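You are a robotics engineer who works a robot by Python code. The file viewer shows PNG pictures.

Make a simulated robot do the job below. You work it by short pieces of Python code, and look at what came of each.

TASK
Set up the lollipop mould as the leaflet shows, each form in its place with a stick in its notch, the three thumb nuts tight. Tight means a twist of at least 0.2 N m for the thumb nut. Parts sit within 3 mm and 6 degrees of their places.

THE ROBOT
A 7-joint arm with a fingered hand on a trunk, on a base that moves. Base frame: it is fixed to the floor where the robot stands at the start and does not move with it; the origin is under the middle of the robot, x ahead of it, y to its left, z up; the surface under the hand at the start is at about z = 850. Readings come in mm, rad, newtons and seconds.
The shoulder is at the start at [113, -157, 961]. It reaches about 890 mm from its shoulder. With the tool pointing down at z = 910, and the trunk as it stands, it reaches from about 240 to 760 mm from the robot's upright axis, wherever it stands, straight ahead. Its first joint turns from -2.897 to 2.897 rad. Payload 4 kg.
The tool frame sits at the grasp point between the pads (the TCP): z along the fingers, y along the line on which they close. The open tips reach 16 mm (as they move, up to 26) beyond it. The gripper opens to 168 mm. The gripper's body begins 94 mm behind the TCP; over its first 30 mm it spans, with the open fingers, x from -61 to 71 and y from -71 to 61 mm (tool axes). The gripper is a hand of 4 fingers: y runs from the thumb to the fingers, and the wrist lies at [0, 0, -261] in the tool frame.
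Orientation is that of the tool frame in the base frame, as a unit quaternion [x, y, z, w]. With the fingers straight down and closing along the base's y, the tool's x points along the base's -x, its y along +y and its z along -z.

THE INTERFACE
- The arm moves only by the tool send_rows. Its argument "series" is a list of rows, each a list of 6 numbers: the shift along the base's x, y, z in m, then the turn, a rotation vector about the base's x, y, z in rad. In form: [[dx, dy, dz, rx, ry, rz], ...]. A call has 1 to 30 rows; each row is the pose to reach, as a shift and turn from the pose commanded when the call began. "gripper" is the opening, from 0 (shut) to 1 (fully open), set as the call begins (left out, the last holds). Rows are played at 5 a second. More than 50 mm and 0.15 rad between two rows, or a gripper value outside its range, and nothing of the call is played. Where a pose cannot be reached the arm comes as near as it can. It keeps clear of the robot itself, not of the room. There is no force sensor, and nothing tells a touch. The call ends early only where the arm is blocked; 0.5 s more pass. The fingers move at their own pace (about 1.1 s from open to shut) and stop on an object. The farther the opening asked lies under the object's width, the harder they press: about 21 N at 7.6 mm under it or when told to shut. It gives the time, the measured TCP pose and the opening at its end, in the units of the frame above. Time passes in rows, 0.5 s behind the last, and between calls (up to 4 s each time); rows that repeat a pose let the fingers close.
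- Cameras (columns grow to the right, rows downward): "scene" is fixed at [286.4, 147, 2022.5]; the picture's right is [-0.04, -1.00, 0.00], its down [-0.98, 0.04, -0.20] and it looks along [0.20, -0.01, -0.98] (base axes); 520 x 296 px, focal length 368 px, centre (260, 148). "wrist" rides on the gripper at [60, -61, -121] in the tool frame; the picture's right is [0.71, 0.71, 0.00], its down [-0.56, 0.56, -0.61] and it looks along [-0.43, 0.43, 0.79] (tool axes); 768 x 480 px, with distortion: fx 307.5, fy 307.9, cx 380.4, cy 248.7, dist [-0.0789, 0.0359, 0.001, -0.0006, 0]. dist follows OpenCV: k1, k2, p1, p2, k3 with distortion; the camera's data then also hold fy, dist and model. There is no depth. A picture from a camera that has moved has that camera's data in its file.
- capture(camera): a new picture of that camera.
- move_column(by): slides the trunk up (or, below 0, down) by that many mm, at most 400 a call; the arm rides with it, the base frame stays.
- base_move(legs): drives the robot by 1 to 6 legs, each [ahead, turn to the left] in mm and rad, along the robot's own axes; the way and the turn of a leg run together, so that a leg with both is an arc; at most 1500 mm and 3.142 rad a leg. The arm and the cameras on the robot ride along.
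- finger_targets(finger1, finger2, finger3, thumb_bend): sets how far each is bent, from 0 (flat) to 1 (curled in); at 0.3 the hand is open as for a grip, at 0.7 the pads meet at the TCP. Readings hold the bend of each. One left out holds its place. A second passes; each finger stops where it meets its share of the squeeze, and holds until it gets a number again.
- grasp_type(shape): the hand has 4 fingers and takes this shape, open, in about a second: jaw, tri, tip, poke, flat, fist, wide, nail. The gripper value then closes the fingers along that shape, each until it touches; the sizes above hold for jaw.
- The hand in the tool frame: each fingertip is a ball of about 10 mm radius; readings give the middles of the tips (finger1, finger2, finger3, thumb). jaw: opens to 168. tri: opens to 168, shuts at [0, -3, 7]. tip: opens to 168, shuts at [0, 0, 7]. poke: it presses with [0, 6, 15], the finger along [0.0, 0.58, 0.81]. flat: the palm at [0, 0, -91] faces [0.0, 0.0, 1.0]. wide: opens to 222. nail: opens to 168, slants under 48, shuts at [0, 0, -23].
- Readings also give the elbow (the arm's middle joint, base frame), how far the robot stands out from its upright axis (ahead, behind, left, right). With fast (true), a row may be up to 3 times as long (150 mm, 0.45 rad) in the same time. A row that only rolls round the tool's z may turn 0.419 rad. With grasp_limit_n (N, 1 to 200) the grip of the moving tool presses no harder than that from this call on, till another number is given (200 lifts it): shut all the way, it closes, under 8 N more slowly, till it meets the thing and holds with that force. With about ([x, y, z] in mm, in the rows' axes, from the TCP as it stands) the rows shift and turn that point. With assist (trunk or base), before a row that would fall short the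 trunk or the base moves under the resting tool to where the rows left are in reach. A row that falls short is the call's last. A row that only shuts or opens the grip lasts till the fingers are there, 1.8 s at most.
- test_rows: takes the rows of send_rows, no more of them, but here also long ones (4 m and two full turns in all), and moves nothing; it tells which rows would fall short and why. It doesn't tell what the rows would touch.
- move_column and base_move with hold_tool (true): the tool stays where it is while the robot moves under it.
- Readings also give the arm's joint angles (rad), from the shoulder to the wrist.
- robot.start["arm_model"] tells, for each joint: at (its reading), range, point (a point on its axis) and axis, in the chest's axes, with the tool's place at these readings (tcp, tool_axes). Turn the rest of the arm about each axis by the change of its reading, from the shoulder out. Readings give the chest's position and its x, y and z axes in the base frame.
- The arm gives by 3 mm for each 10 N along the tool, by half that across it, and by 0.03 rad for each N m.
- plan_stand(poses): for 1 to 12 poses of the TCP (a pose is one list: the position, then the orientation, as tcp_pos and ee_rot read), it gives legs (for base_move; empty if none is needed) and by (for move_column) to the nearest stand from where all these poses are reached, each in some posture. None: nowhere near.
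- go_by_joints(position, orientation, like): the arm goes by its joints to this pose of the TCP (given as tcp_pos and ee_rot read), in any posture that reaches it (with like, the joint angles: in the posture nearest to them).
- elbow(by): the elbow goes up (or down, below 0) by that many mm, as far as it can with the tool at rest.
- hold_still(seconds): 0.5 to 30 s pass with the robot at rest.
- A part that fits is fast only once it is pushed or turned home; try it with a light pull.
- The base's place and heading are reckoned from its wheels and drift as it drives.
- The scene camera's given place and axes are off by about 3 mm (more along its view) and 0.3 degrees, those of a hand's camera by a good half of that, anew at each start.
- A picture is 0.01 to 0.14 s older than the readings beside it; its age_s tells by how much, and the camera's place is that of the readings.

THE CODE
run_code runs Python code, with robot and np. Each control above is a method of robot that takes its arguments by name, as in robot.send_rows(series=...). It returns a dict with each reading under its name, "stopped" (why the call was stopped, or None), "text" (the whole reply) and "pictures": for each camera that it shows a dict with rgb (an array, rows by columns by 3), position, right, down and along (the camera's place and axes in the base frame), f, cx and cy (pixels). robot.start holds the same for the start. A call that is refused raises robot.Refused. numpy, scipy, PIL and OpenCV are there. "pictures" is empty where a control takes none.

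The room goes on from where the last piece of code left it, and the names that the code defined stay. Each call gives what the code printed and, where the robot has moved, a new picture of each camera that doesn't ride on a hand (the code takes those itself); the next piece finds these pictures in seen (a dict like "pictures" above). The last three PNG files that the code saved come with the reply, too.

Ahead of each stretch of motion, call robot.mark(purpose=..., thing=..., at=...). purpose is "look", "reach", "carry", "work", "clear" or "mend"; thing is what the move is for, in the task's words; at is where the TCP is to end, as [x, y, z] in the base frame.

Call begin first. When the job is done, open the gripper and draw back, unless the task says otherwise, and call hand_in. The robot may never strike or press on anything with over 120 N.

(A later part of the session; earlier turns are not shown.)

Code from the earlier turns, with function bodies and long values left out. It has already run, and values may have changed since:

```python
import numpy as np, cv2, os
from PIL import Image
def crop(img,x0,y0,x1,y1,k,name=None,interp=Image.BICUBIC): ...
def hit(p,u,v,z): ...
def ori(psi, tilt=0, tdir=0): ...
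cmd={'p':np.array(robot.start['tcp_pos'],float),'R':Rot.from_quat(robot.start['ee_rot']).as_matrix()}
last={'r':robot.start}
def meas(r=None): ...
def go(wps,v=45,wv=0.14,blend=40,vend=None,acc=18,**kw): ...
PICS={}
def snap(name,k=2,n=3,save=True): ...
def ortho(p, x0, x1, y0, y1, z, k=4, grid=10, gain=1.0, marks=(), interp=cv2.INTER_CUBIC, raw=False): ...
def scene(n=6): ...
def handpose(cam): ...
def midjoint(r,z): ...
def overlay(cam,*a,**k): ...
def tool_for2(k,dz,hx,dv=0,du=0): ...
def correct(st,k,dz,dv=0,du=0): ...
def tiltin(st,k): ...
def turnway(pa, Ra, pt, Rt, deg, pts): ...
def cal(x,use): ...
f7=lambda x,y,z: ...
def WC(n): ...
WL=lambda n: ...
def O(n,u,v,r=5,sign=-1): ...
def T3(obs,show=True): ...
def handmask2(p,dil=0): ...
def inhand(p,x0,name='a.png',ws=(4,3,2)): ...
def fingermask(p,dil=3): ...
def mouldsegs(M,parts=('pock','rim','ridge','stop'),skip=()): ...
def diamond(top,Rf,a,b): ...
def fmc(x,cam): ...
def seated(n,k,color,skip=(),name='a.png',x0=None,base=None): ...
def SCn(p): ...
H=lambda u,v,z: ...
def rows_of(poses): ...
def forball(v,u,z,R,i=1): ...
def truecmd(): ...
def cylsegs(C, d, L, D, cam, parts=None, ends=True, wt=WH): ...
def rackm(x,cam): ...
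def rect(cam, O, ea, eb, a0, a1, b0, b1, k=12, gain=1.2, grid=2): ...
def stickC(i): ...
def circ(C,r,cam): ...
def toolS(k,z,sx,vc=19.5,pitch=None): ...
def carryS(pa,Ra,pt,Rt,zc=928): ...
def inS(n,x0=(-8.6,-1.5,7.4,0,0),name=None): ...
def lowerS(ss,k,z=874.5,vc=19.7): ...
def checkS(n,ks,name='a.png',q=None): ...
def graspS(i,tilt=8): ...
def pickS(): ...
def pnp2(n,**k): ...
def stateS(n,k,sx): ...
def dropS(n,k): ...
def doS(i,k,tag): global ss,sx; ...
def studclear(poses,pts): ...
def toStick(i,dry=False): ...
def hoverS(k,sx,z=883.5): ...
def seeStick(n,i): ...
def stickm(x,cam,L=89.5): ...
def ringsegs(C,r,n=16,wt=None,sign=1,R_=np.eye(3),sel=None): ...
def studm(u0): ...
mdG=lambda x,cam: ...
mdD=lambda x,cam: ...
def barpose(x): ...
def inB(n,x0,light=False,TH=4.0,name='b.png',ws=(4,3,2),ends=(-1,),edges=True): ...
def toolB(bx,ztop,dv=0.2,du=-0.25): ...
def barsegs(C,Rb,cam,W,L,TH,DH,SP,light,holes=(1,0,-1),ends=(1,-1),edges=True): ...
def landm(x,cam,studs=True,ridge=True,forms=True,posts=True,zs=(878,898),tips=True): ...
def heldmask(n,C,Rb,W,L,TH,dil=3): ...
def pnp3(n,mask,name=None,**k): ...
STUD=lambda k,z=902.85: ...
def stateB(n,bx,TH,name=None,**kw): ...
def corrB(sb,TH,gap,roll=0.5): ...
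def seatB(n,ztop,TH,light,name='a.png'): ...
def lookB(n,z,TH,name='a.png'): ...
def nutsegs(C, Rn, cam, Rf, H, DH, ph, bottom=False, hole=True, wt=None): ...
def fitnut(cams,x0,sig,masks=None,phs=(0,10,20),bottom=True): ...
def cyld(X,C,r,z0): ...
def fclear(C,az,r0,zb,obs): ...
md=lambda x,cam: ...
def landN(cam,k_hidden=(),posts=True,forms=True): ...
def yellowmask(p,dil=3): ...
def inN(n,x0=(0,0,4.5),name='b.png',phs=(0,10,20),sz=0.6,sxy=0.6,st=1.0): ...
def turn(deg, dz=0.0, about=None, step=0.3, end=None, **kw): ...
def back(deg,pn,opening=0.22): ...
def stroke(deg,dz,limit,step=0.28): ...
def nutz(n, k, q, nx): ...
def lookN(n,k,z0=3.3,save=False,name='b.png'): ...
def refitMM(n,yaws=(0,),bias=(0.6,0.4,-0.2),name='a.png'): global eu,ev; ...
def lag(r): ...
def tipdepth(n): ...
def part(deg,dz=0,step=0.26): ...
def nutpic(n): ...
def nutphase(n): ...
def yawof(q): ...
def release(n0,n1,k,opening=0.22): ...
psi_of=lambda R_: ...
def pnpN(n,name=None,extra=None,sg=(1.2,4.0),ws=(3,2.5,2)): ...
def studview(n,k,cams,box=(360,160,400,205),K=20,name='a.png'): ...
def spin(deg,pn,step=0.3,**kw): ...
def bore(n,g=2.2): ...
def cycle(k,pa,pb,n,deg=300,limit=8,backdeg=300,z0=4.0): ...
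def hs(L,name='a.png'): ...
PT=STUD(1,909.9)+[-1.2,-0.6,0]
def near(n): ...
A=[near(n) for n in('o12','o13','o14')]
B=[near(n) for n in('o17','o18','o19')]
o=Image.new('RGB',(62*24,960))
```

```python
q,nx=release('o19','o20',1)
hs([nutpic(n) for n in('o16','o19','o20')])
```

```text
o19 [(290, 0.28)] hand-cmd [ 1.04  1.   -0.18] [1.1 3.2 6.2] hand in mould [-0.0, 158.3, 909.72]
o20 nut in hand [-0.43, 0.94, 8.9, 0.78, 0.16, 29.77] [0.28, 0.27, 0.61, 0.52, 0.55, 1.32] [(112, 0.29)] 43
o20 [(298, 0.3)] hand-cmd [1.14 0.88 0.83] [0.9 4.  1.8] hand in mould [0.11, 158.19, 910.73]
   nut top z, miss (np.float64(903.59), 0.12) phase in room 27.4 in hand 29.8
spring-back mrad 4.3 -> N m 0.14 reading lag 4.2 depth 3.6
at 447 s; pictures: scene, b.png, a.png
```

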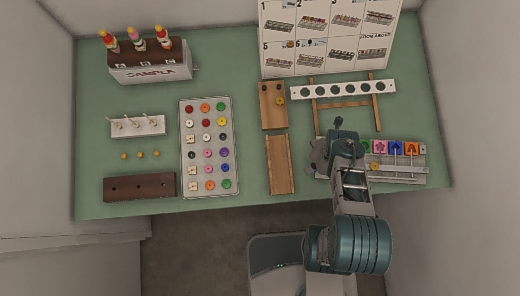

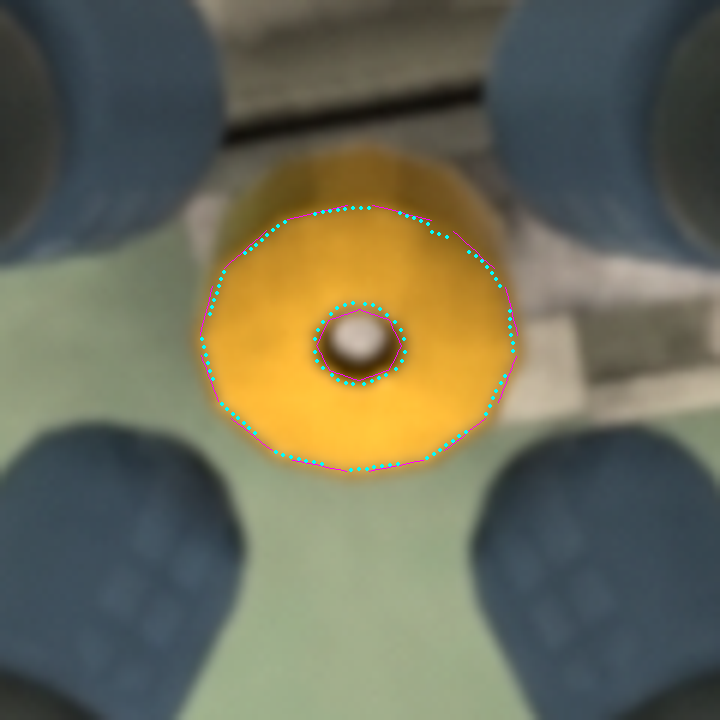

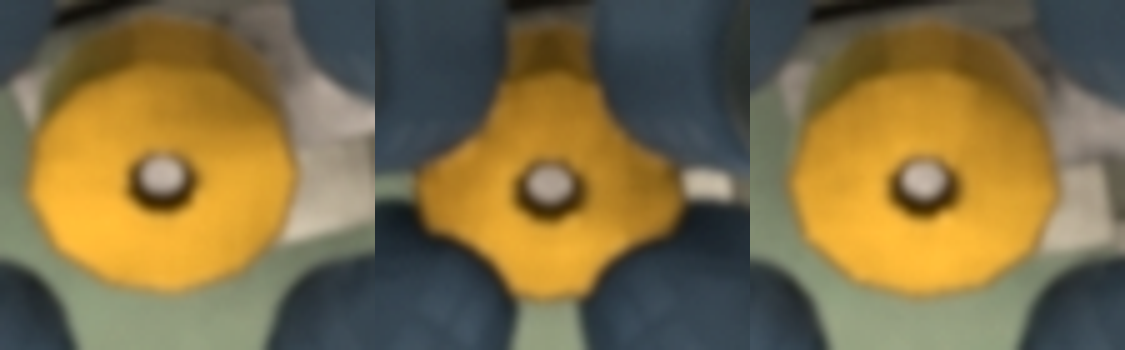

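```python
PT=STUD(1,910.1)+[-1.1,-0.7,0]
back(60,PT); stroke(0,0,21); q,nx=lookN('o21',1,z0=6.5)
r=spin(-45,PT,step=0.16); q,nx=lookN('o22',1,z0=6.3)
hs([near(n) for n in('o21','o22')])
```

```text
t 448.8 stop None tcp [463.8 -56.9 909.7] err [ 0.6 -1.5 -0.4] [-2.  -2.   5.6] gap 37.8 q [ 0.24 -0.19 -0.04  2.44  0.    0.73  1.58] chest [-3.4, -13.0, 1095.8]
[[28.0, -0.8, 6.6], [-0.2, 28.1, 7.0], [-27.9, 0.9, 5.8], [-0.3, -27.5, 6.7]]
21.3 [[20.3, 0.1, 6.3], [0.6, 18.4, 7.0], [-19.2, -0.2, 6.6], [-0.5, -20.2, 5.9]]
o21 nut in hand [0.47, 0.23, 6.2, -0.08, 0.15, -1.34] [0.26, 0.28, 0.58, 0.71, 0.7, 2.17] [(62, 0.16)] 39
o21 [(106, 0.14)] hand-cmd [ 0.78  0.59 -0.54] [-2.4 -4.5 -5.3] hand in mould [-0.1, 157.77, 909.56]
   nut top z, miss (np.float64(903.56), 0.4) phase in room 25.9 in hand 28.7
t 451.8 stop None tcp [463.7 -55.5 909. ] err [ 0.5 -0.1 -1.1] [ 0.   0.  10.8] gap 21.2 q [ 0.1   0.04 -0.04  2.45 -0.    0.73  2.26] chest [-3.2, -12.7, 1095.7]
lag 10.8 tips r [18.8 18.4 17.9 19.2] z [5.9 7.  6.1 6.3] elbow [245.9, -31.4, 1361.2]
o22 nut in hand [0.32, 0.24, 6.21, -0.17, -0.29, 5.42] [0.37, 0.37, 0.79, 0.87, 0.81, 1.6] [(49, 0.68)] 13
o22 [(389, 0.24)] hand-cmd [ 1.45  0.86 -0.02] [ 4.6 -0.8  5. ] hand in mould [0.53, 158.12, 910.08]
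   nut top z, miss (np.float64(903.26), 0.19) phase in room 18.2 in hand 5.4
at 452 s; pictures: scene, b.png, a.png
```

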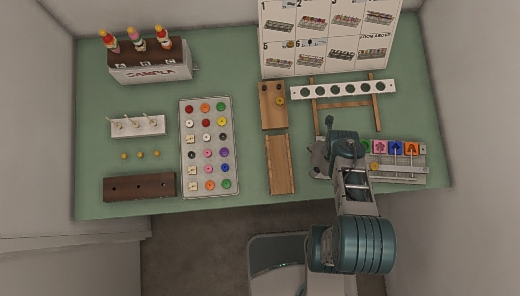

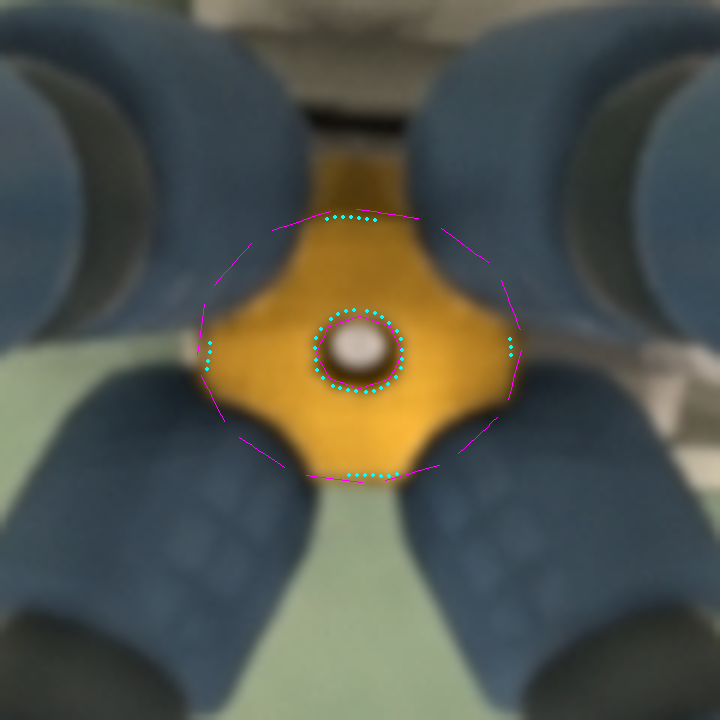

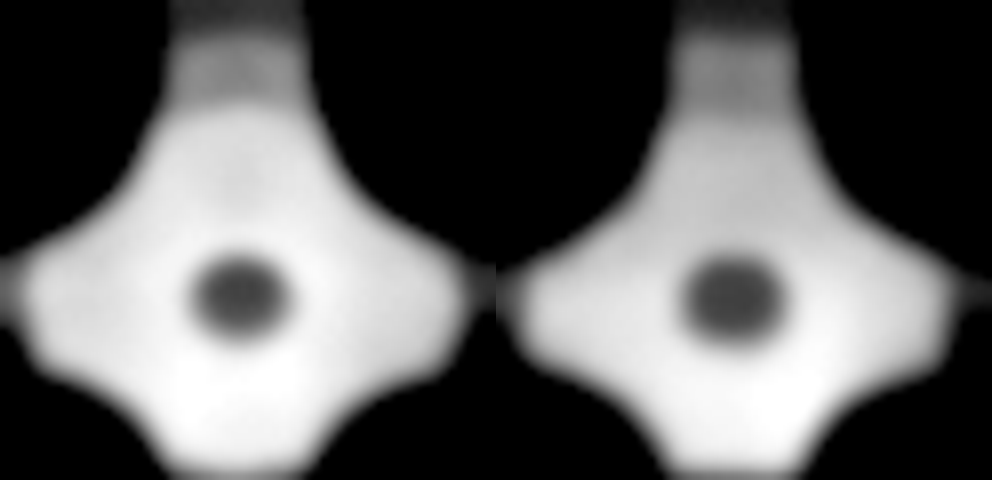

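```python
q,nx=release('o22','o23',1)
hs([nutpic(n) for n in('o20','o22','o23')])
```

```text
o22 [(389, 0.24)] hand-cmd [ 1.45  0.86 -0.02] [ 4.6 -0.8  5. ] hand in mould [0.53, 158.12, 910.08]
o23 nut in hand [-0.39, 0.12, 8.53, -0.04, 0.22, 7.6] [0.3, 0.3, 0.66, 0.56, 0.55, 1.23] [(112, 0.34)] 36
o23 [(386, 0.26)] hand-cmd [0.69 0.28 0.96] [ 3.9 -2.1 -7.5] hand in mould [-0.16, 157.46, 911.06]
   nut top z, miss (np.float64(903.67), 0.23) phase in room 19.7 in hand 7.6
spring-back mrad 12.5 -> N m 0.42 reading lag -2.5 depth 3.6
at 453 s; pictures: scene, b.png, a.png
```

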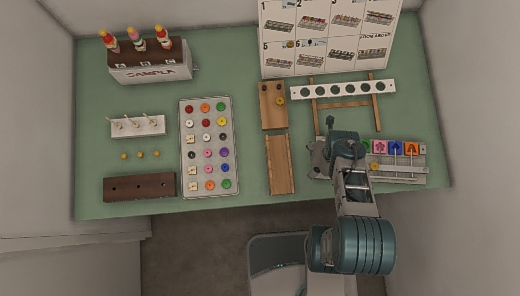

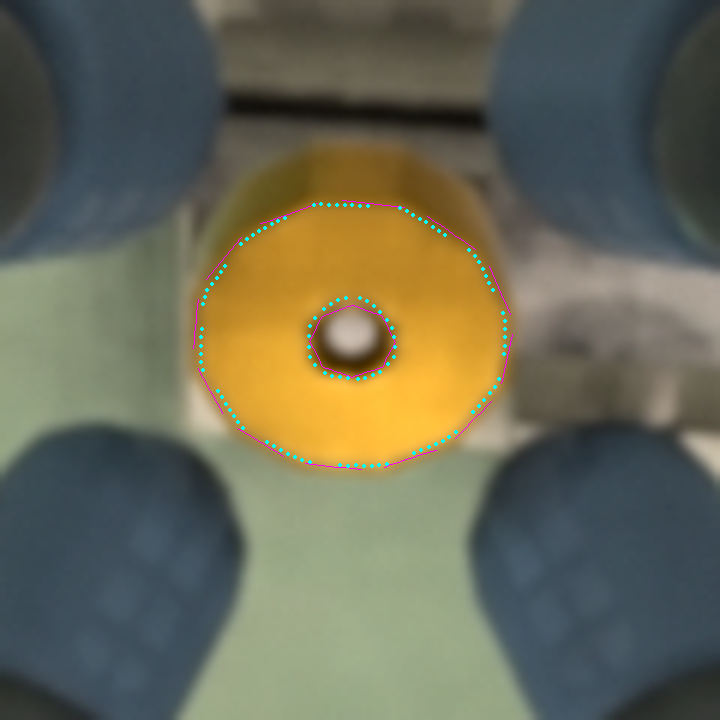

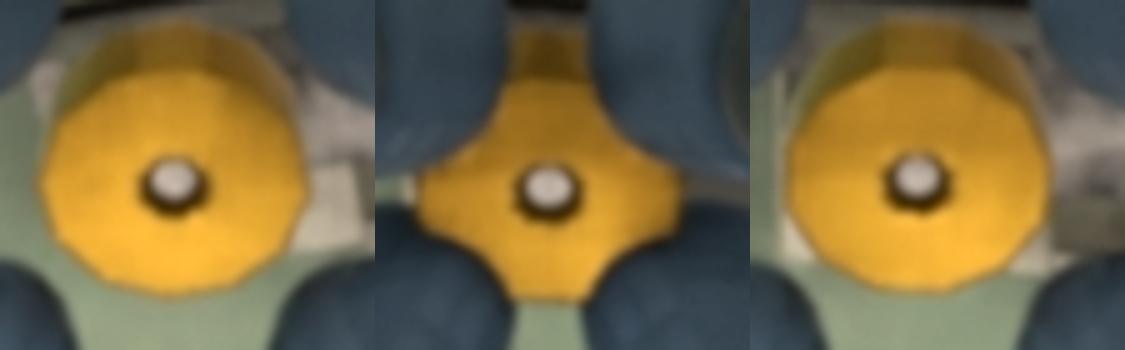

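```python
c=WL('m_end')
for u,v in[(1340,550),(1440,445),(1530,345)]: print(hit(c,u/2,v/2,850).round(1))
sc=scene(); print(cmd['p'],last['r']['elbow'],last['r']['joint angles'])
ortho(sc,200,650,-260,140,1171,k=2,grid=50,gain=1.5).save('a.png')
ortho(sc,350,850,-560,-200,850,k=2,grid=50,gain=1.3).save('b.png')
print(robot.start['arm_model'])
```

```text
[ 379.  -462.3  850. ]
[ 431.4 -463.   850. ]
[ 469.  -459.5  850. ]
[463.15082455 -55.41192862 910.1       ] [243.9, -29.5, 1358.5] [0.101, 0.042, -0.047, 2.452, 0.0, 0.735, 2.276]
{'at': [1.24302, -1.04458, -0.14277, 1.66504, -0.02443, 1.61897, -1.74498], 'range': [[-2.86234, 2.86234], [-2.35619, 2.35619], [-1.46608, 2.05949], [0.03491, 2.56563], [-1.46608, 1.46608], [-2.00713, 2.00713], [-3.00197, 3.00197]], 'point': [[60.0, 0.0, -159.7], [113.4, -157.1, -79.7], [113.4, -157.1, 0.1], [111.8, -156.8, 264.8], [317.2, -198.1, 310.9], [390.9, -211.1, 314.6], [390.9, -211.1, 244.6]], 'axis': [[0.0, 0.0, -1.0], [0.0, 0.0, -1.0], [0.1972, 0.9804, 0.0], [0.1972, 0.9804, 0.0], [0.0474, -0.0096, -0.9988], [0.1733, 0.9849, -0.0012], [0.0, -0.0012, -1.0]], 'slides': [False, False, False, False, False, False, False], 'tcp': [390.9, -211.4, 53.8], 'tool_axes': [[-1.0, 0.0, 0.0], [0.0, 1.0, -0.0012], [0.0, -0.0012, -1.0]]}
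at 453 s; pictures: a.png, b.png
```

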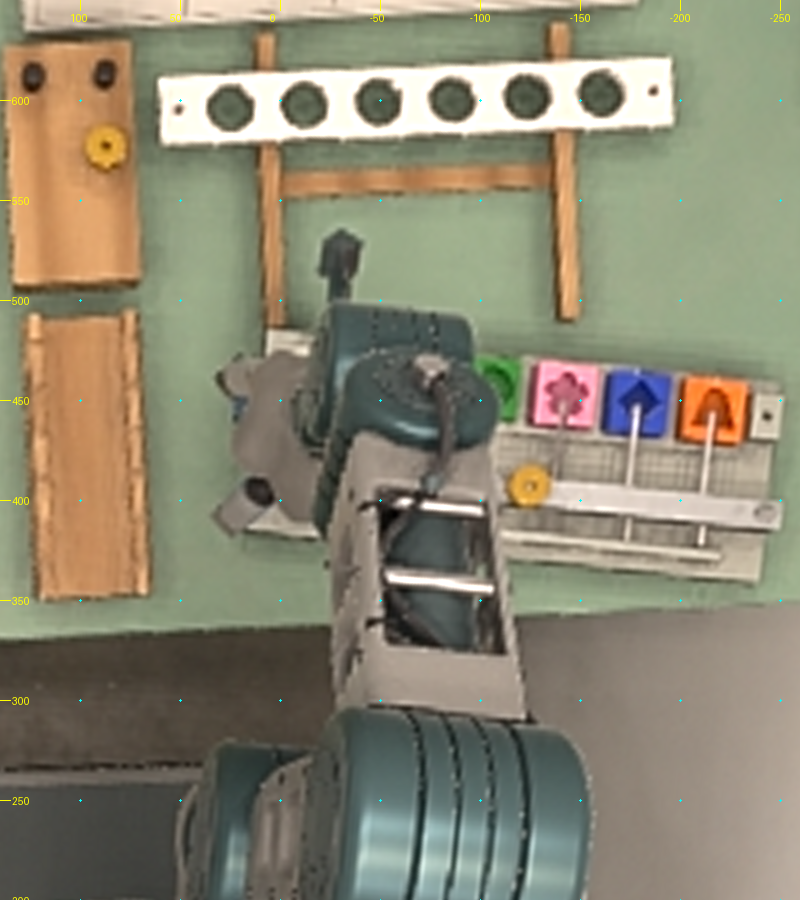

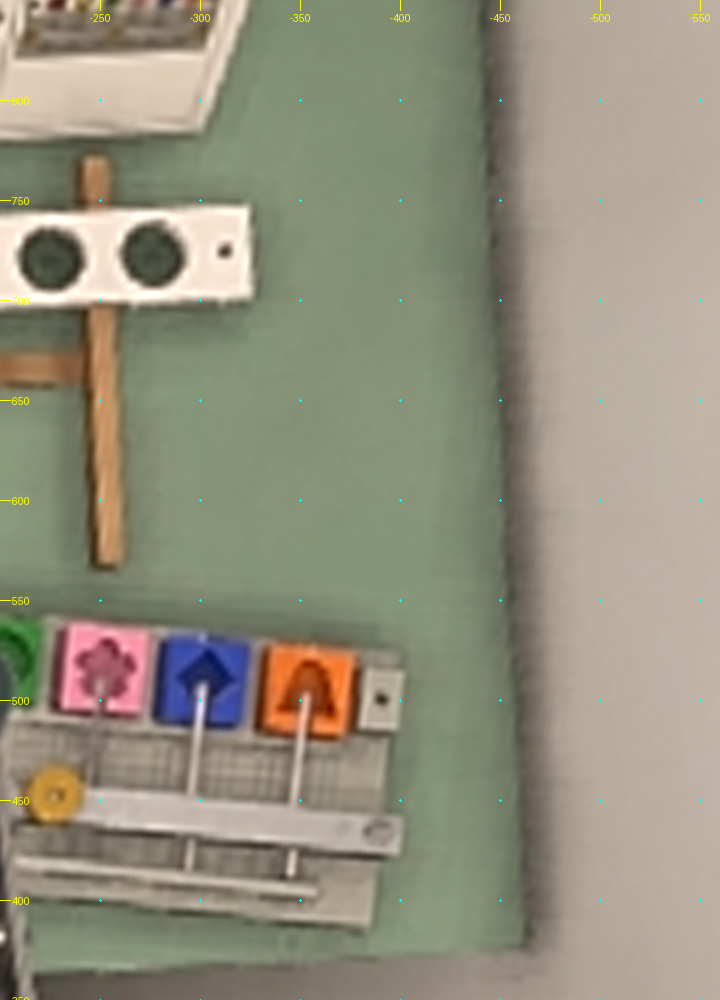

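```python
pa=cmd['p'].copy(); Ra=cmd['R'].copy(); print(psi_of(Ra))
robot.mark(purpose='reach',thing='third thumb nut',at=[676.2,61.2,893])
tgt=np.array([675.8,61.2,918.])
W=turnway(pa,Ra,tgt,ori(-33),-33-(psi_of(Ra)-360),[(0.03,pa+[0,0,36]),(0.5,(pa+tgt)/2*[1,1,0]+[0,0,952]),(0.96,tgt+[-5,-3,28]),(1,tgt)])
r=go(W,v=45,wv=0.147,blend=30,gripper=0.2); print(r['elbow'])
p=snap('p0'); c=WL('p0'); m=fingermask(p,3)
f=fitnut([c],[676.3,61.2,889.4,13.0,9.6,6.7],[3,3,0.3,0.05,0.3,0.1],masks=[m],bottom=False)
overlay(c,f['md'](f['x'],c),box=(280,150,480,350),k=5,gain=1.2).save('b.png')
```

```text
132.5
t 458.7 stop None tcp [675.8  59.6 918.2] err [ 0.  -1.6  0.2] [0. 0. 2.] gap 32.3 q [ 0.22 -0.43  0.7   1.33  0.    1.11 -0.77] chest [-3.4, -12.9, 1095.8]
[408.0, -0.3, 1274.5]
[675.64, 61.82, 889.48, 13.03, 9.6, 6.64, 21.52] [0.16, 0.07, 0.28, 0.04, 0.3, 0.08, 2.01] [(67, 0.11)]
at 459 s; pictures: scene, p0.png, b.png
```

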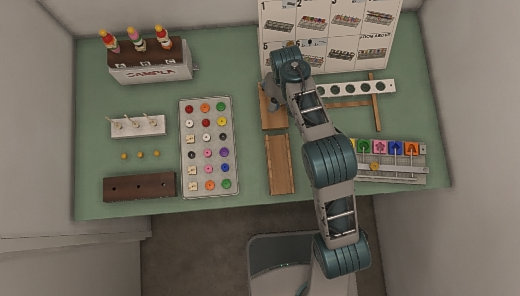

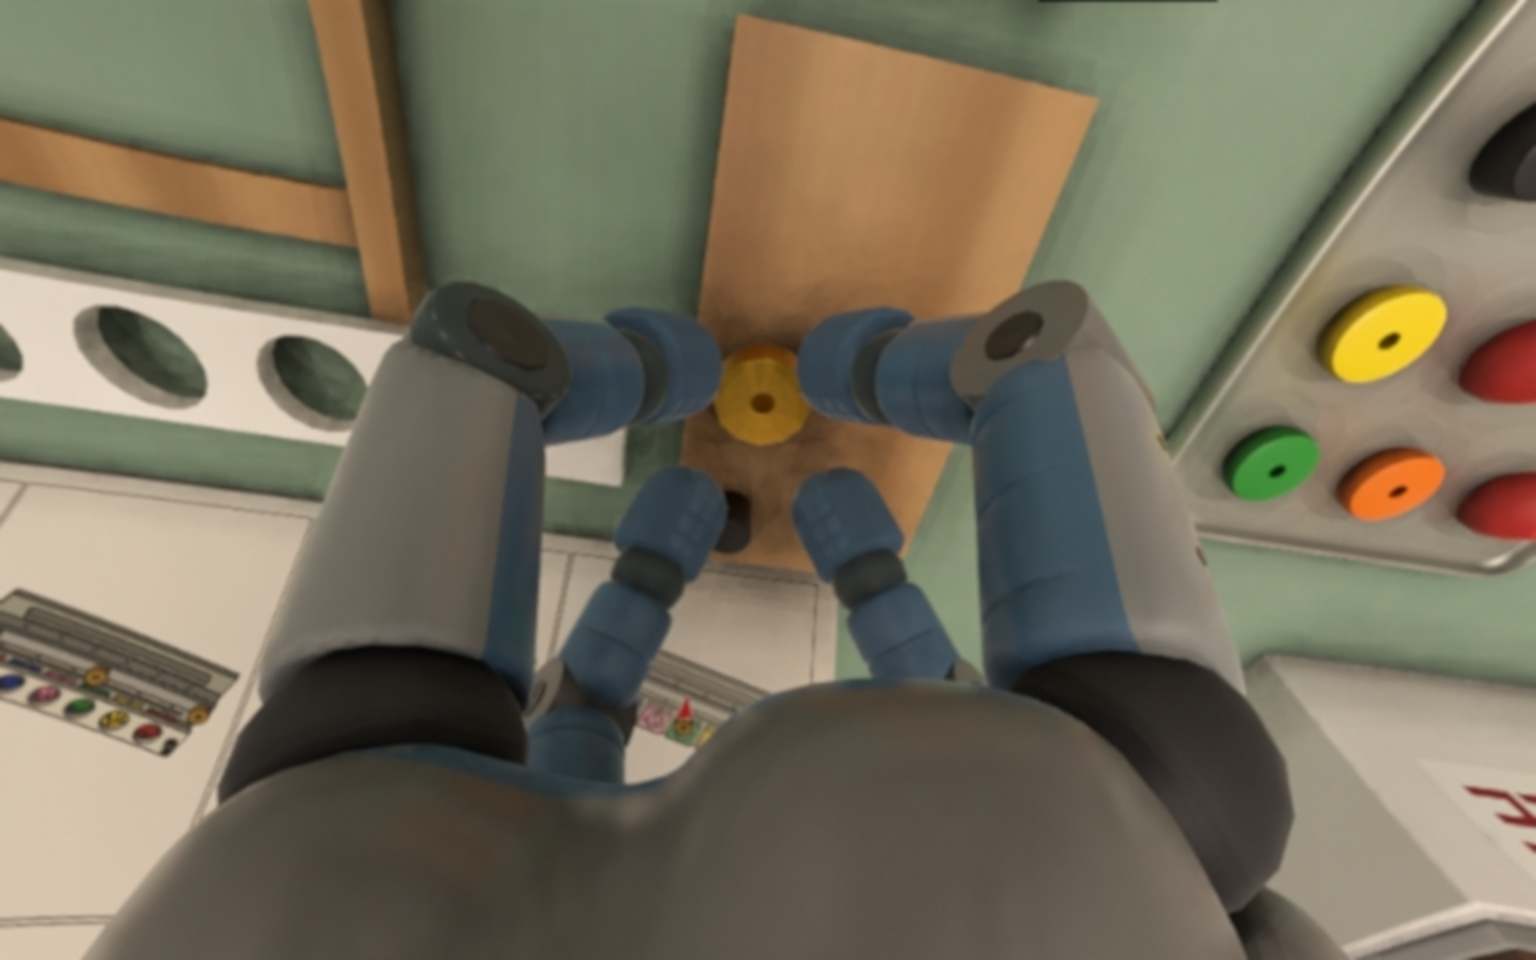

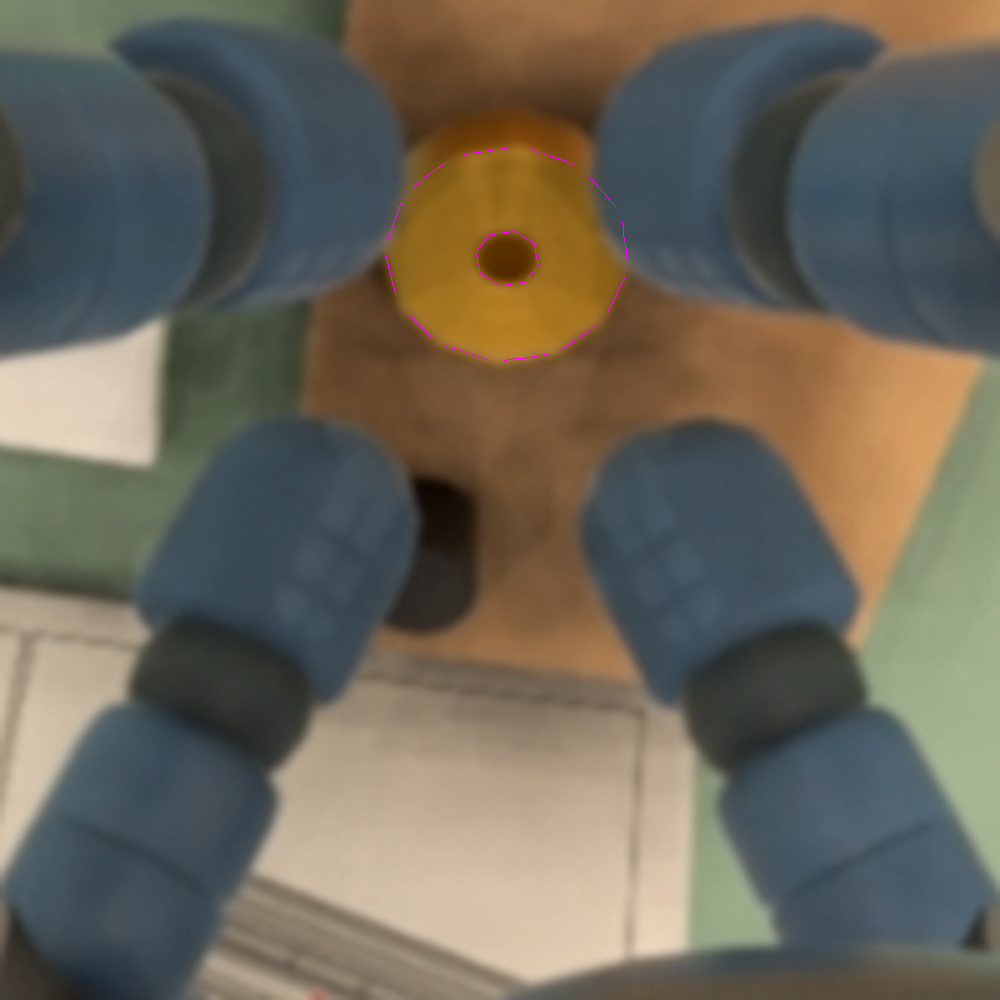

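```python
r=go([([675.4,62.2,893.0],ori(-37))],v=20,vend=4)
r=stroke(0,0,10)
p=snap('p1',save=False); nx=inN('p1',(0,0,3.5),sxy=1.0,sz=1.0); print(meas()[0])
```

```text
t 459.9 stop None tcp [675.1  62.1 893.1] err [-0.3 -0.1  0.1] [-1.3  2.5  2.9] gap 32.3 q [ 0.22 -0.43  0.74  1.35  0.    1.05 -0.7 ] chest [-3.5, -12.8, 1095.8]
20.1 [[21.3, -0.5, 7.7], [0.0, 22.9, 7.5], [-22.6, -0.2, 7.9], [-0.2, -20.7, 8.0]]
p1 nut in hand [0.37, 0.17, 3.42, 0.44, -0.53, -0.3] [0.21, 0.23, 0.47, 0.58, 0.54, 1.49] [(96, 0.15)] 63
[675.5  61.4 894.9]
at 461 s; pictures: scene, b.png
```

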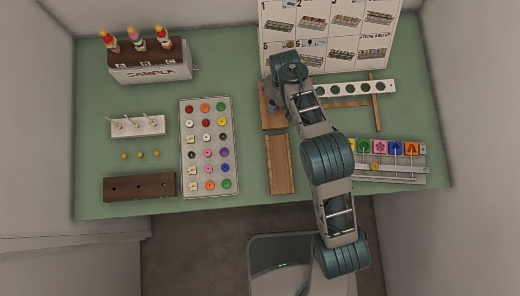

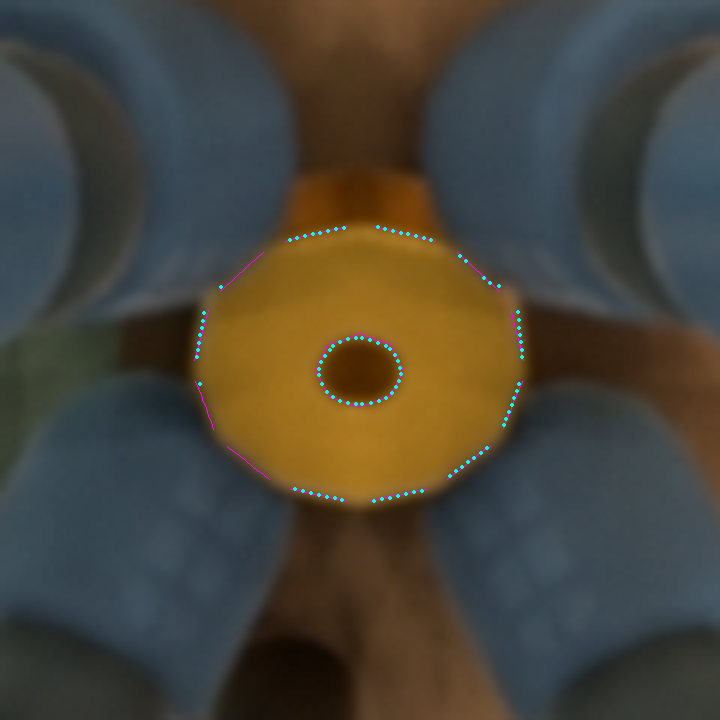

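```python
SR=STUD(-1); pa=cmd['p'].copy(); Ra=cmd['R'].copy()
robot.mark(purpose='carry',thing='third thumb nut to the right stud',at=[float(SR[0]),float(SR[1]),911])
Rt=ori(-8); off=Rt@np.array([0.3,0.3,0]); tgt=np.array([SR[0]-0.3,SR[1],924.])-off*[1,1,0]
W=turnway(pa,Ra,tgt,Rt,29,[(0.0,pa+[0,0,48]),(0.5,(pa+tgt)/2*[1,1,0]+[0,0,958]),(0.99,tgt+[0,0,26]),(1,tgt)])
r=go(W,v=45,wv=0.145,blend=28,acc=7,vend=5); print(r['elbow'],r['fingertips'])
p=snap('p2'); nx=inN('p2',(0.3,0.25,3.4),sxy=1.0,sz=1.0); q=pnpN('p2','a.png')
```

```text
t 465.1 stop None tcp [ 427.4 -370.5  924.9] err [-0.6 -1.4  0.9] [-5.8  2.4 -0.4] gap 23.1 q [ 1.11 -0.48  0.32  1.92  0.01  0.9  -2.05] chest [-3.2, -12.0, 1095.7]
[229.2, -226.2, 1331.9] [[19.8, -0.3, 5.9], [-0.1, 20.8, 5.9], [-20.6, 0.8, 6.6], [-0.1, -19.7, 5.8]]
p2 nut in hand [-0.73, 0.98, 3.26, 0.69, 0.0, -1.76] [0.23, 0.25, 0.51, 0.67, 0.62, 1.9] [(71, 0.1)] 58
p2 [(60, 0.25)] hand-cmd [ 0.89  0.3  -0.6 ] [ 0.3  5.5 -1.3] hand in mould [1.04, -158.13, 923.4]
at 465 s; pictures: scene, p2.png, b.png, a.png
```

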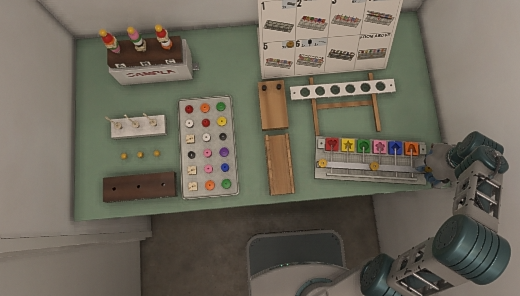

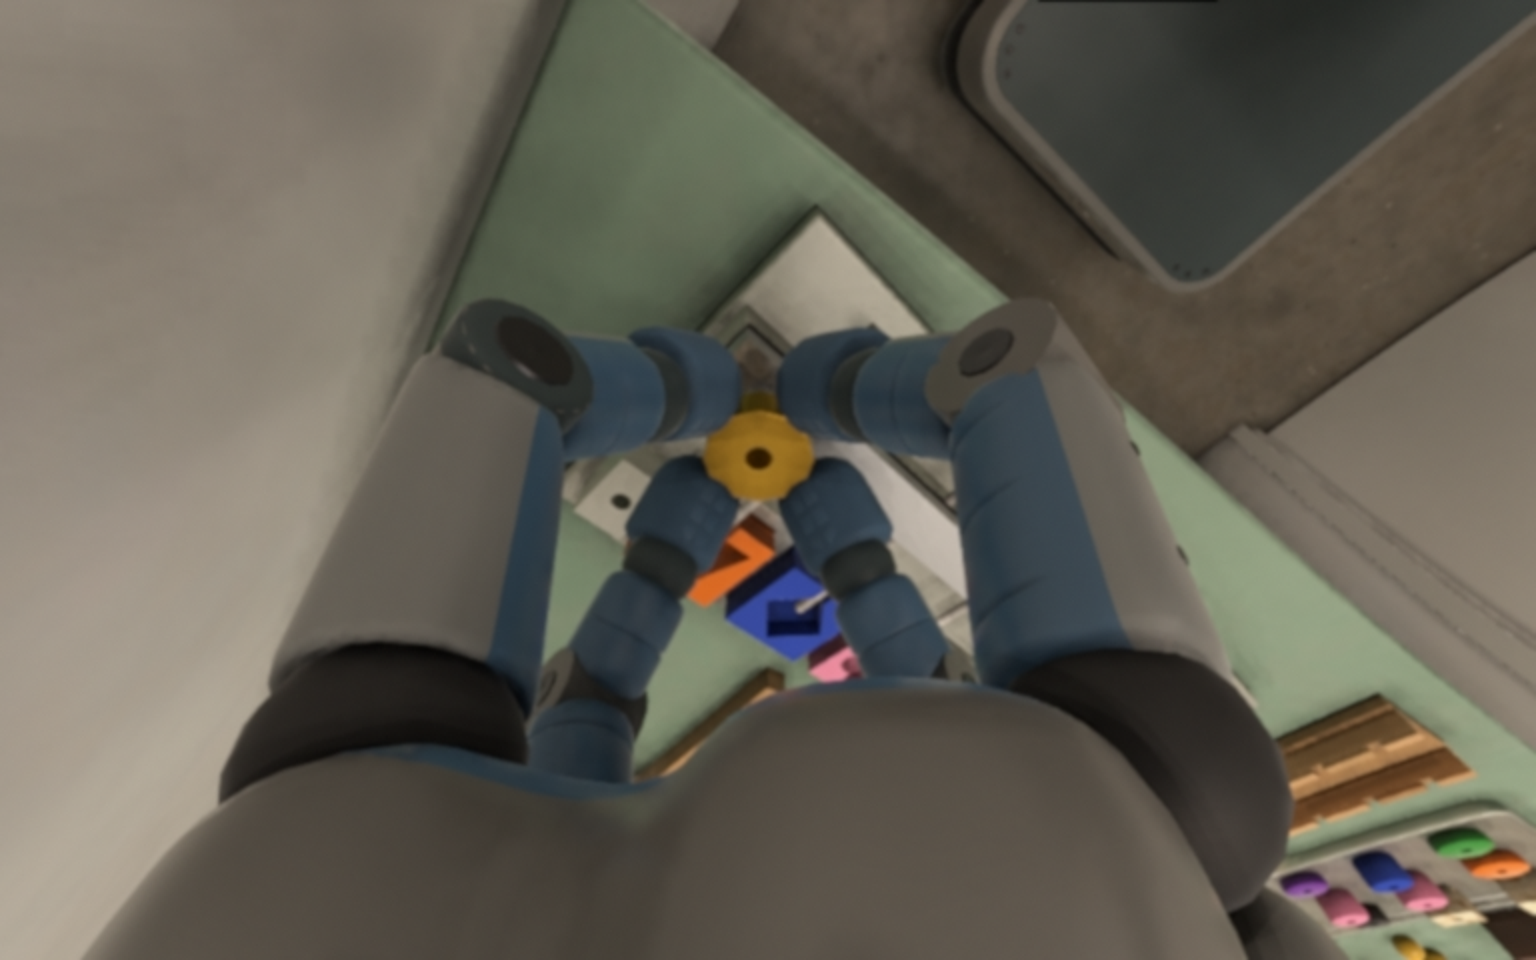

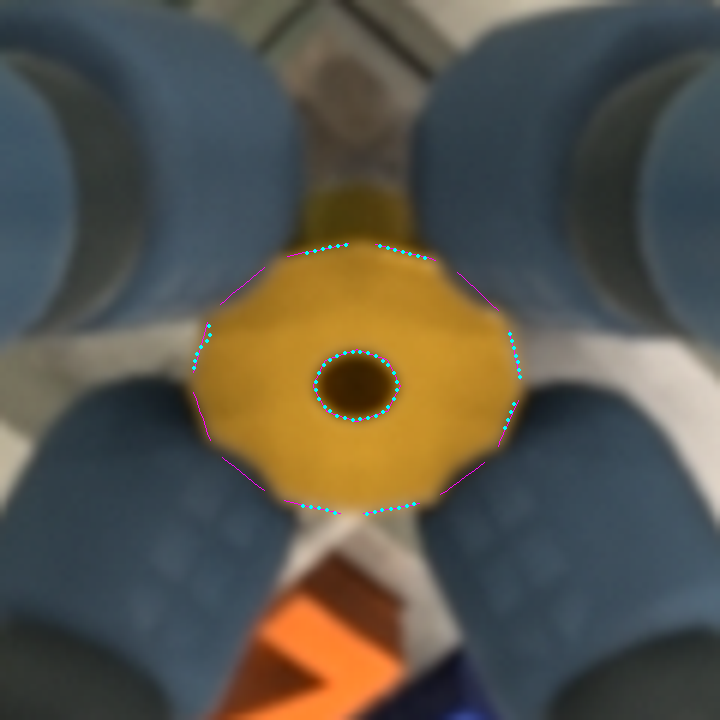

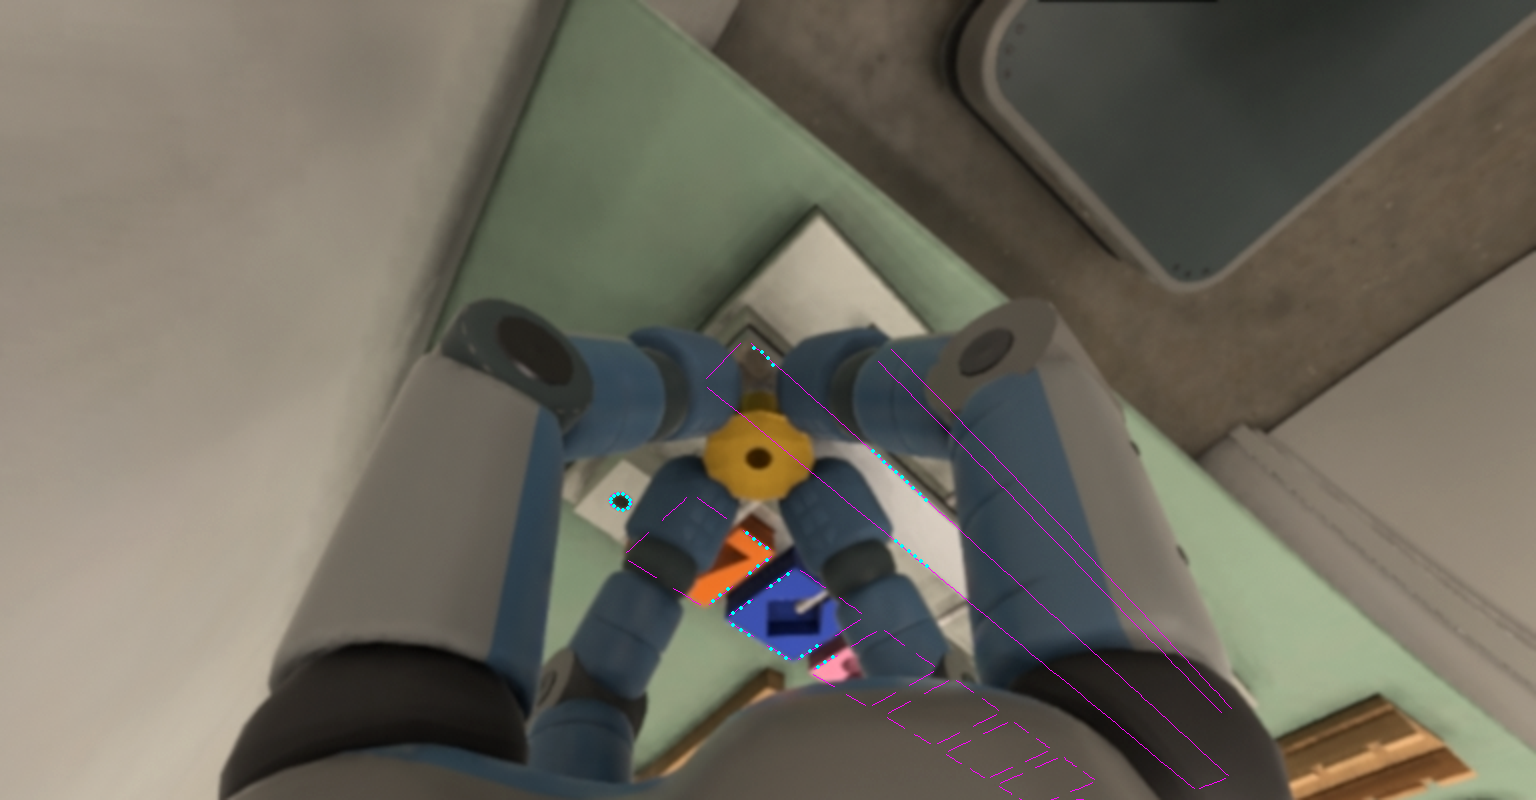

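```python
studview('p2',-1,[q['cams'][0],WC('p2')],box=(355,155,405,205),K=16)
for nxm in([-0.73,0.98,3.26],[-0.3,0.55,2.5]):
    nxm=np.array(nxm)
    for tp,tR in[(q['tp'],q['tR']),handpose(WC('p2'))]: print((tp+tR@nxm-SR).round(2),(tp+tR@(nxm+[0,0,15])-SR).round(2))
c=q['cams'][0]
for u,v in[(570,3),(500,170),(440,320)]: print(hit(c,u/2,v/2,850).round(1))
```

```text
[ 1.69  0.83 17.29] [1.6  0.83 2.29]
[ 0.62  0.02 18.2 ] [ 0.59 -0.04  3.2 ]
[ 1.2   0.46 18.05] [1.12 0.46 3.05]
[ 0.13 -0.35 18.96] [ 0.11 -0.4   3.96]
[ 385.1 -460.7  850. ]
[ 431.9 -459.2  850. ]
[ 486.4 -457.1  850. ]
at 465 s; pictures: a.png
```

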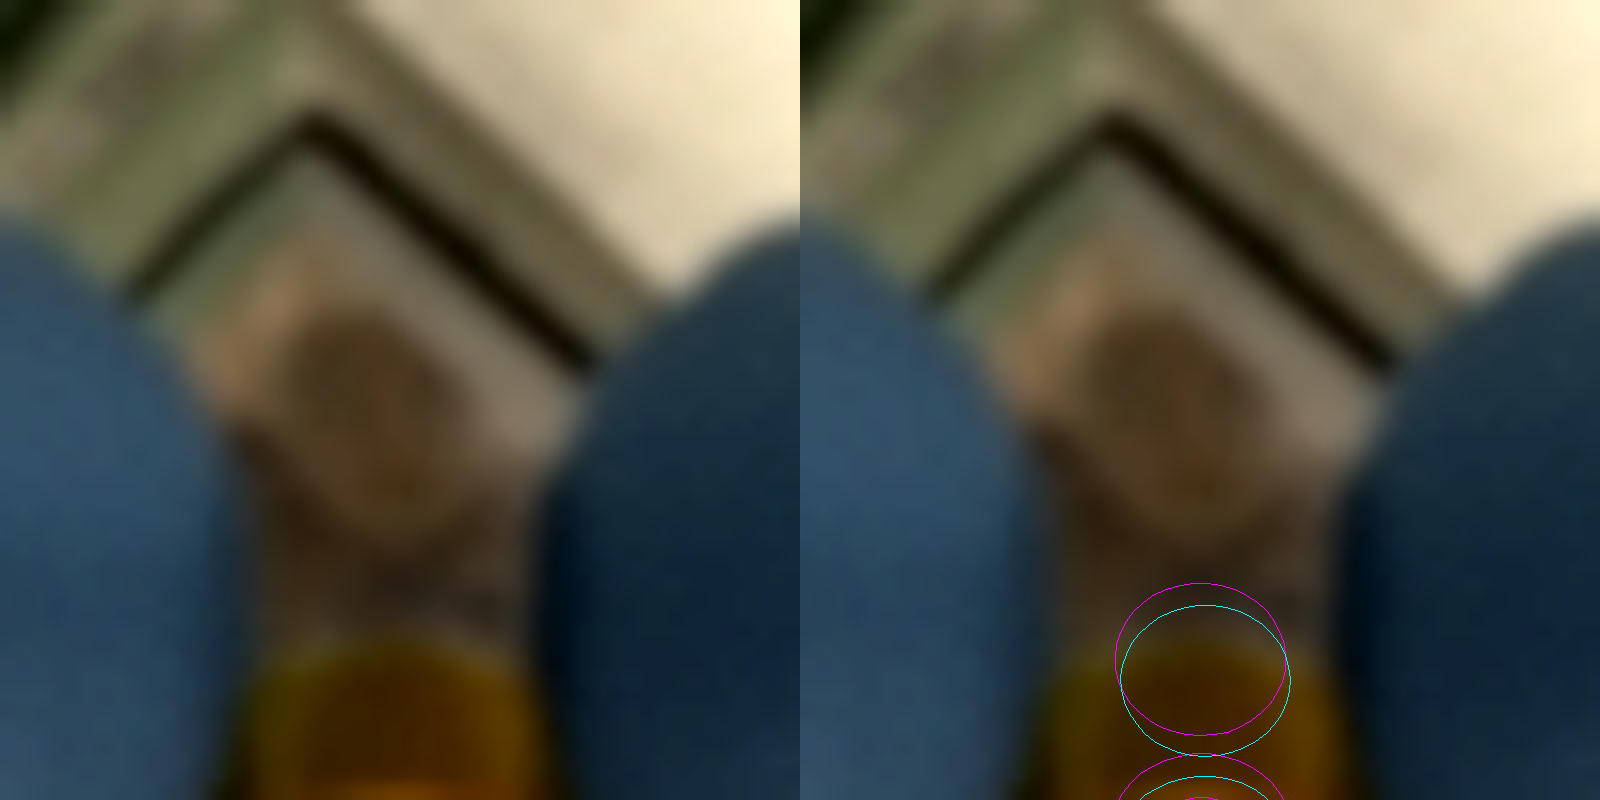

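```python
crop(np.clip(PICS['p2']['rgb']*1.6,0,255).astype(np.uint8),200,0,420,190,6,'a.png')
for u,v in[(739,2),(713,48)]: print(hit(c,u/2,v/2,0).round(1))
sc=scene(8); crop(np.clip(sc['rgb']*1.3,0,255).astype(np.uint8),360,110,510,260,8,'b.png')
```

```text
[ 342.8 -464.2    0. ]
[ 406.9 -462.8    0. ]
at 465 s; pictures: a.png, b.png
```

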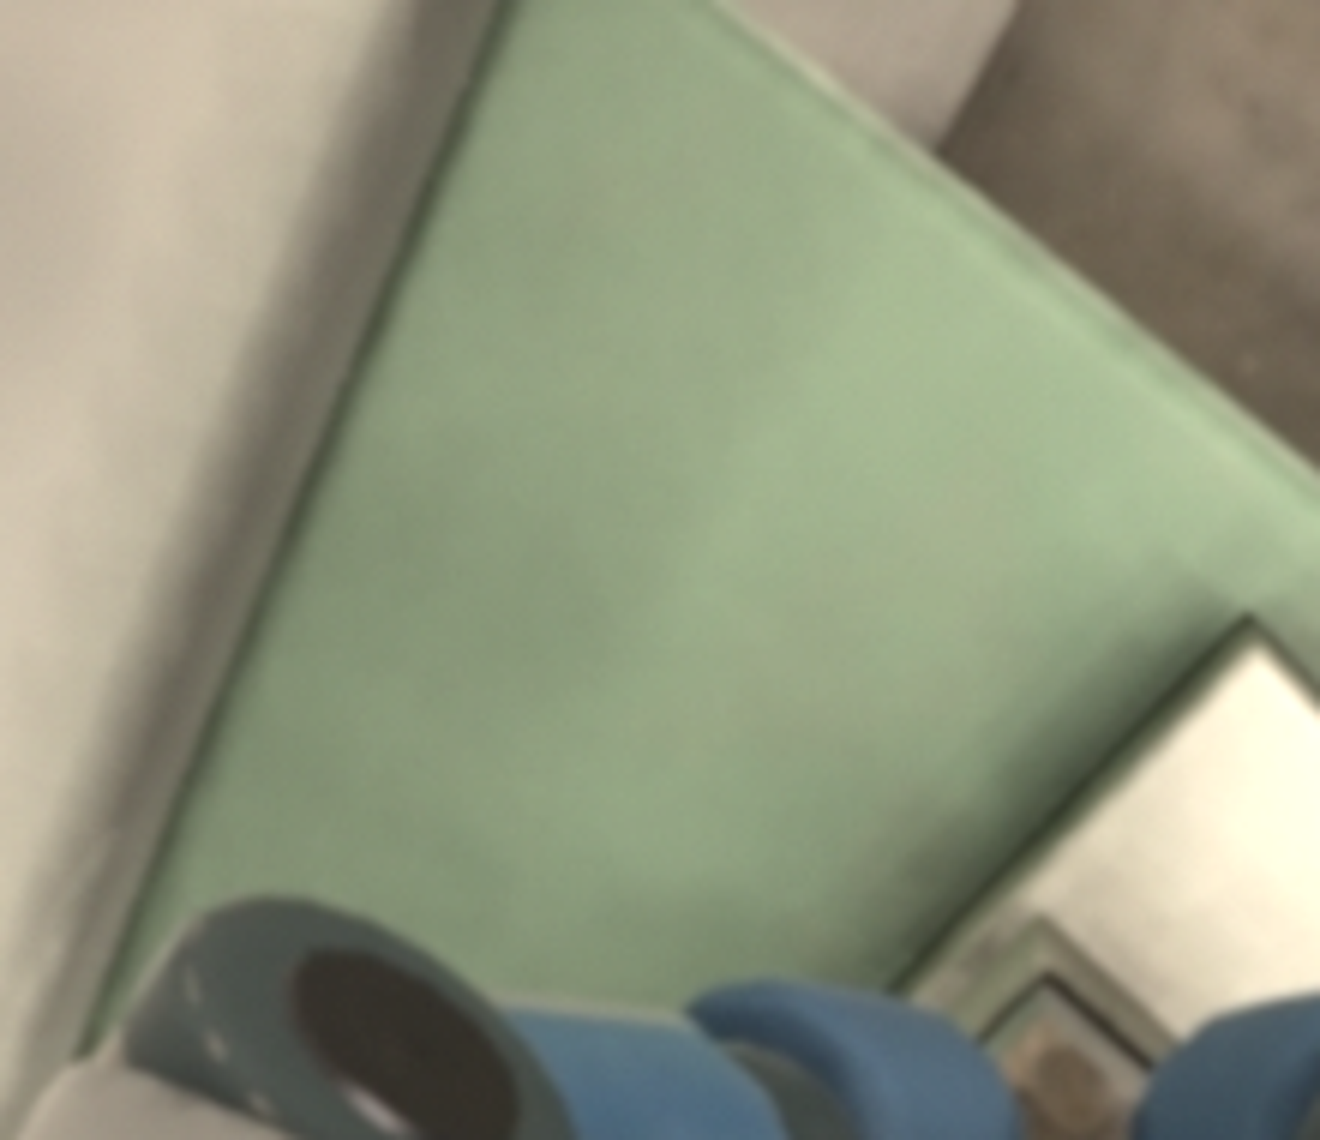

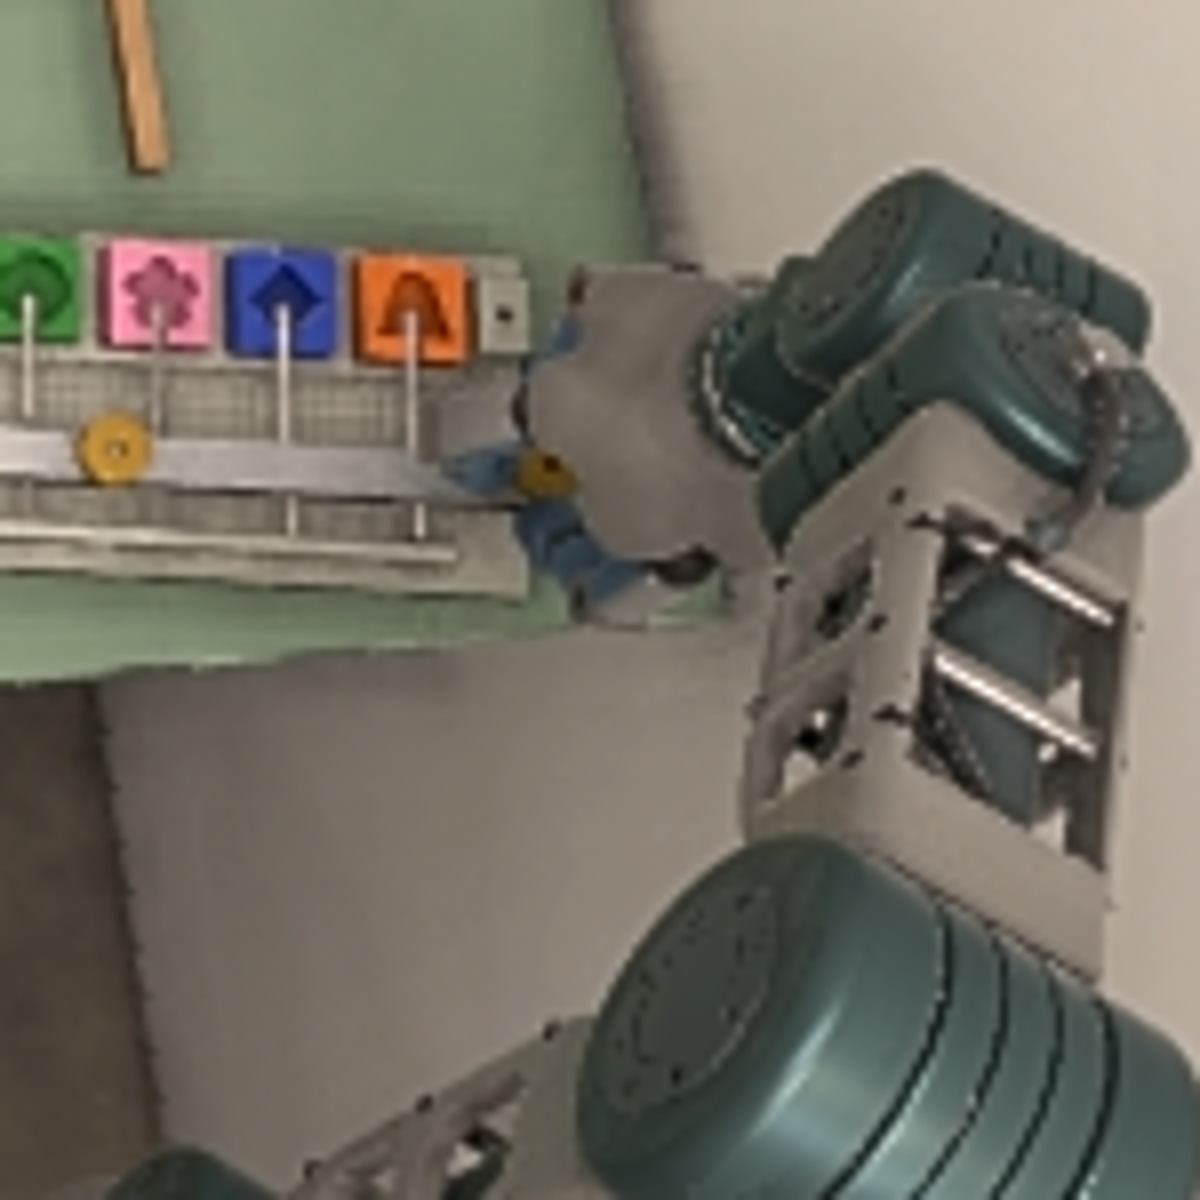

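```python
print([ (r_,np.round(midjoint(r_,6.8),1)) for r_ in(15,20,26,28,35)])
n0=hit(sc,360+548/8-.5,110+477/8-.5,921); print(n0)
for u,v,z in[(600,626,945),(600,626,960),(428,425,945),(428,425,960),(585,265,945),(585,265,960)]:
    d=hit(sc,360+u/8-.5,110+v/8-.5,z)-n0; print(u,v,z,d.round(1),np.hypot(*d[:2]).round(1),np.degrees(np.arctan2(d[1],d[0])).round())
```

```text
[(15, array([ 51.6, -35.6])), (20, array([ 55.7, -36.4])), (26, array([ 60.2, -37.6])), (28, array([ 61.6, -38. ])), (35, array([ 66.2, -39.7]))]
[ 424.67926751 -366.43805817  921.        ]
600 626 945 [-58.5  -0.3  24. ] 58.5 -180.0
600 626 960 [-59.6   6.8  39. ] 60.0 173.0
428 425 945 [18.3 52.9 24. ] 56.0 71.0
428 425 960 [16.1 59.3 39. ] 61.5 75.0
585 265 945 [ 76.  -13.5  24. ] 77.2 -10.0
585 265 960 [73.1 -6.2 39. ] 73.3 -5.0
at 465 s; pictures: none, as the robot has not moved
```

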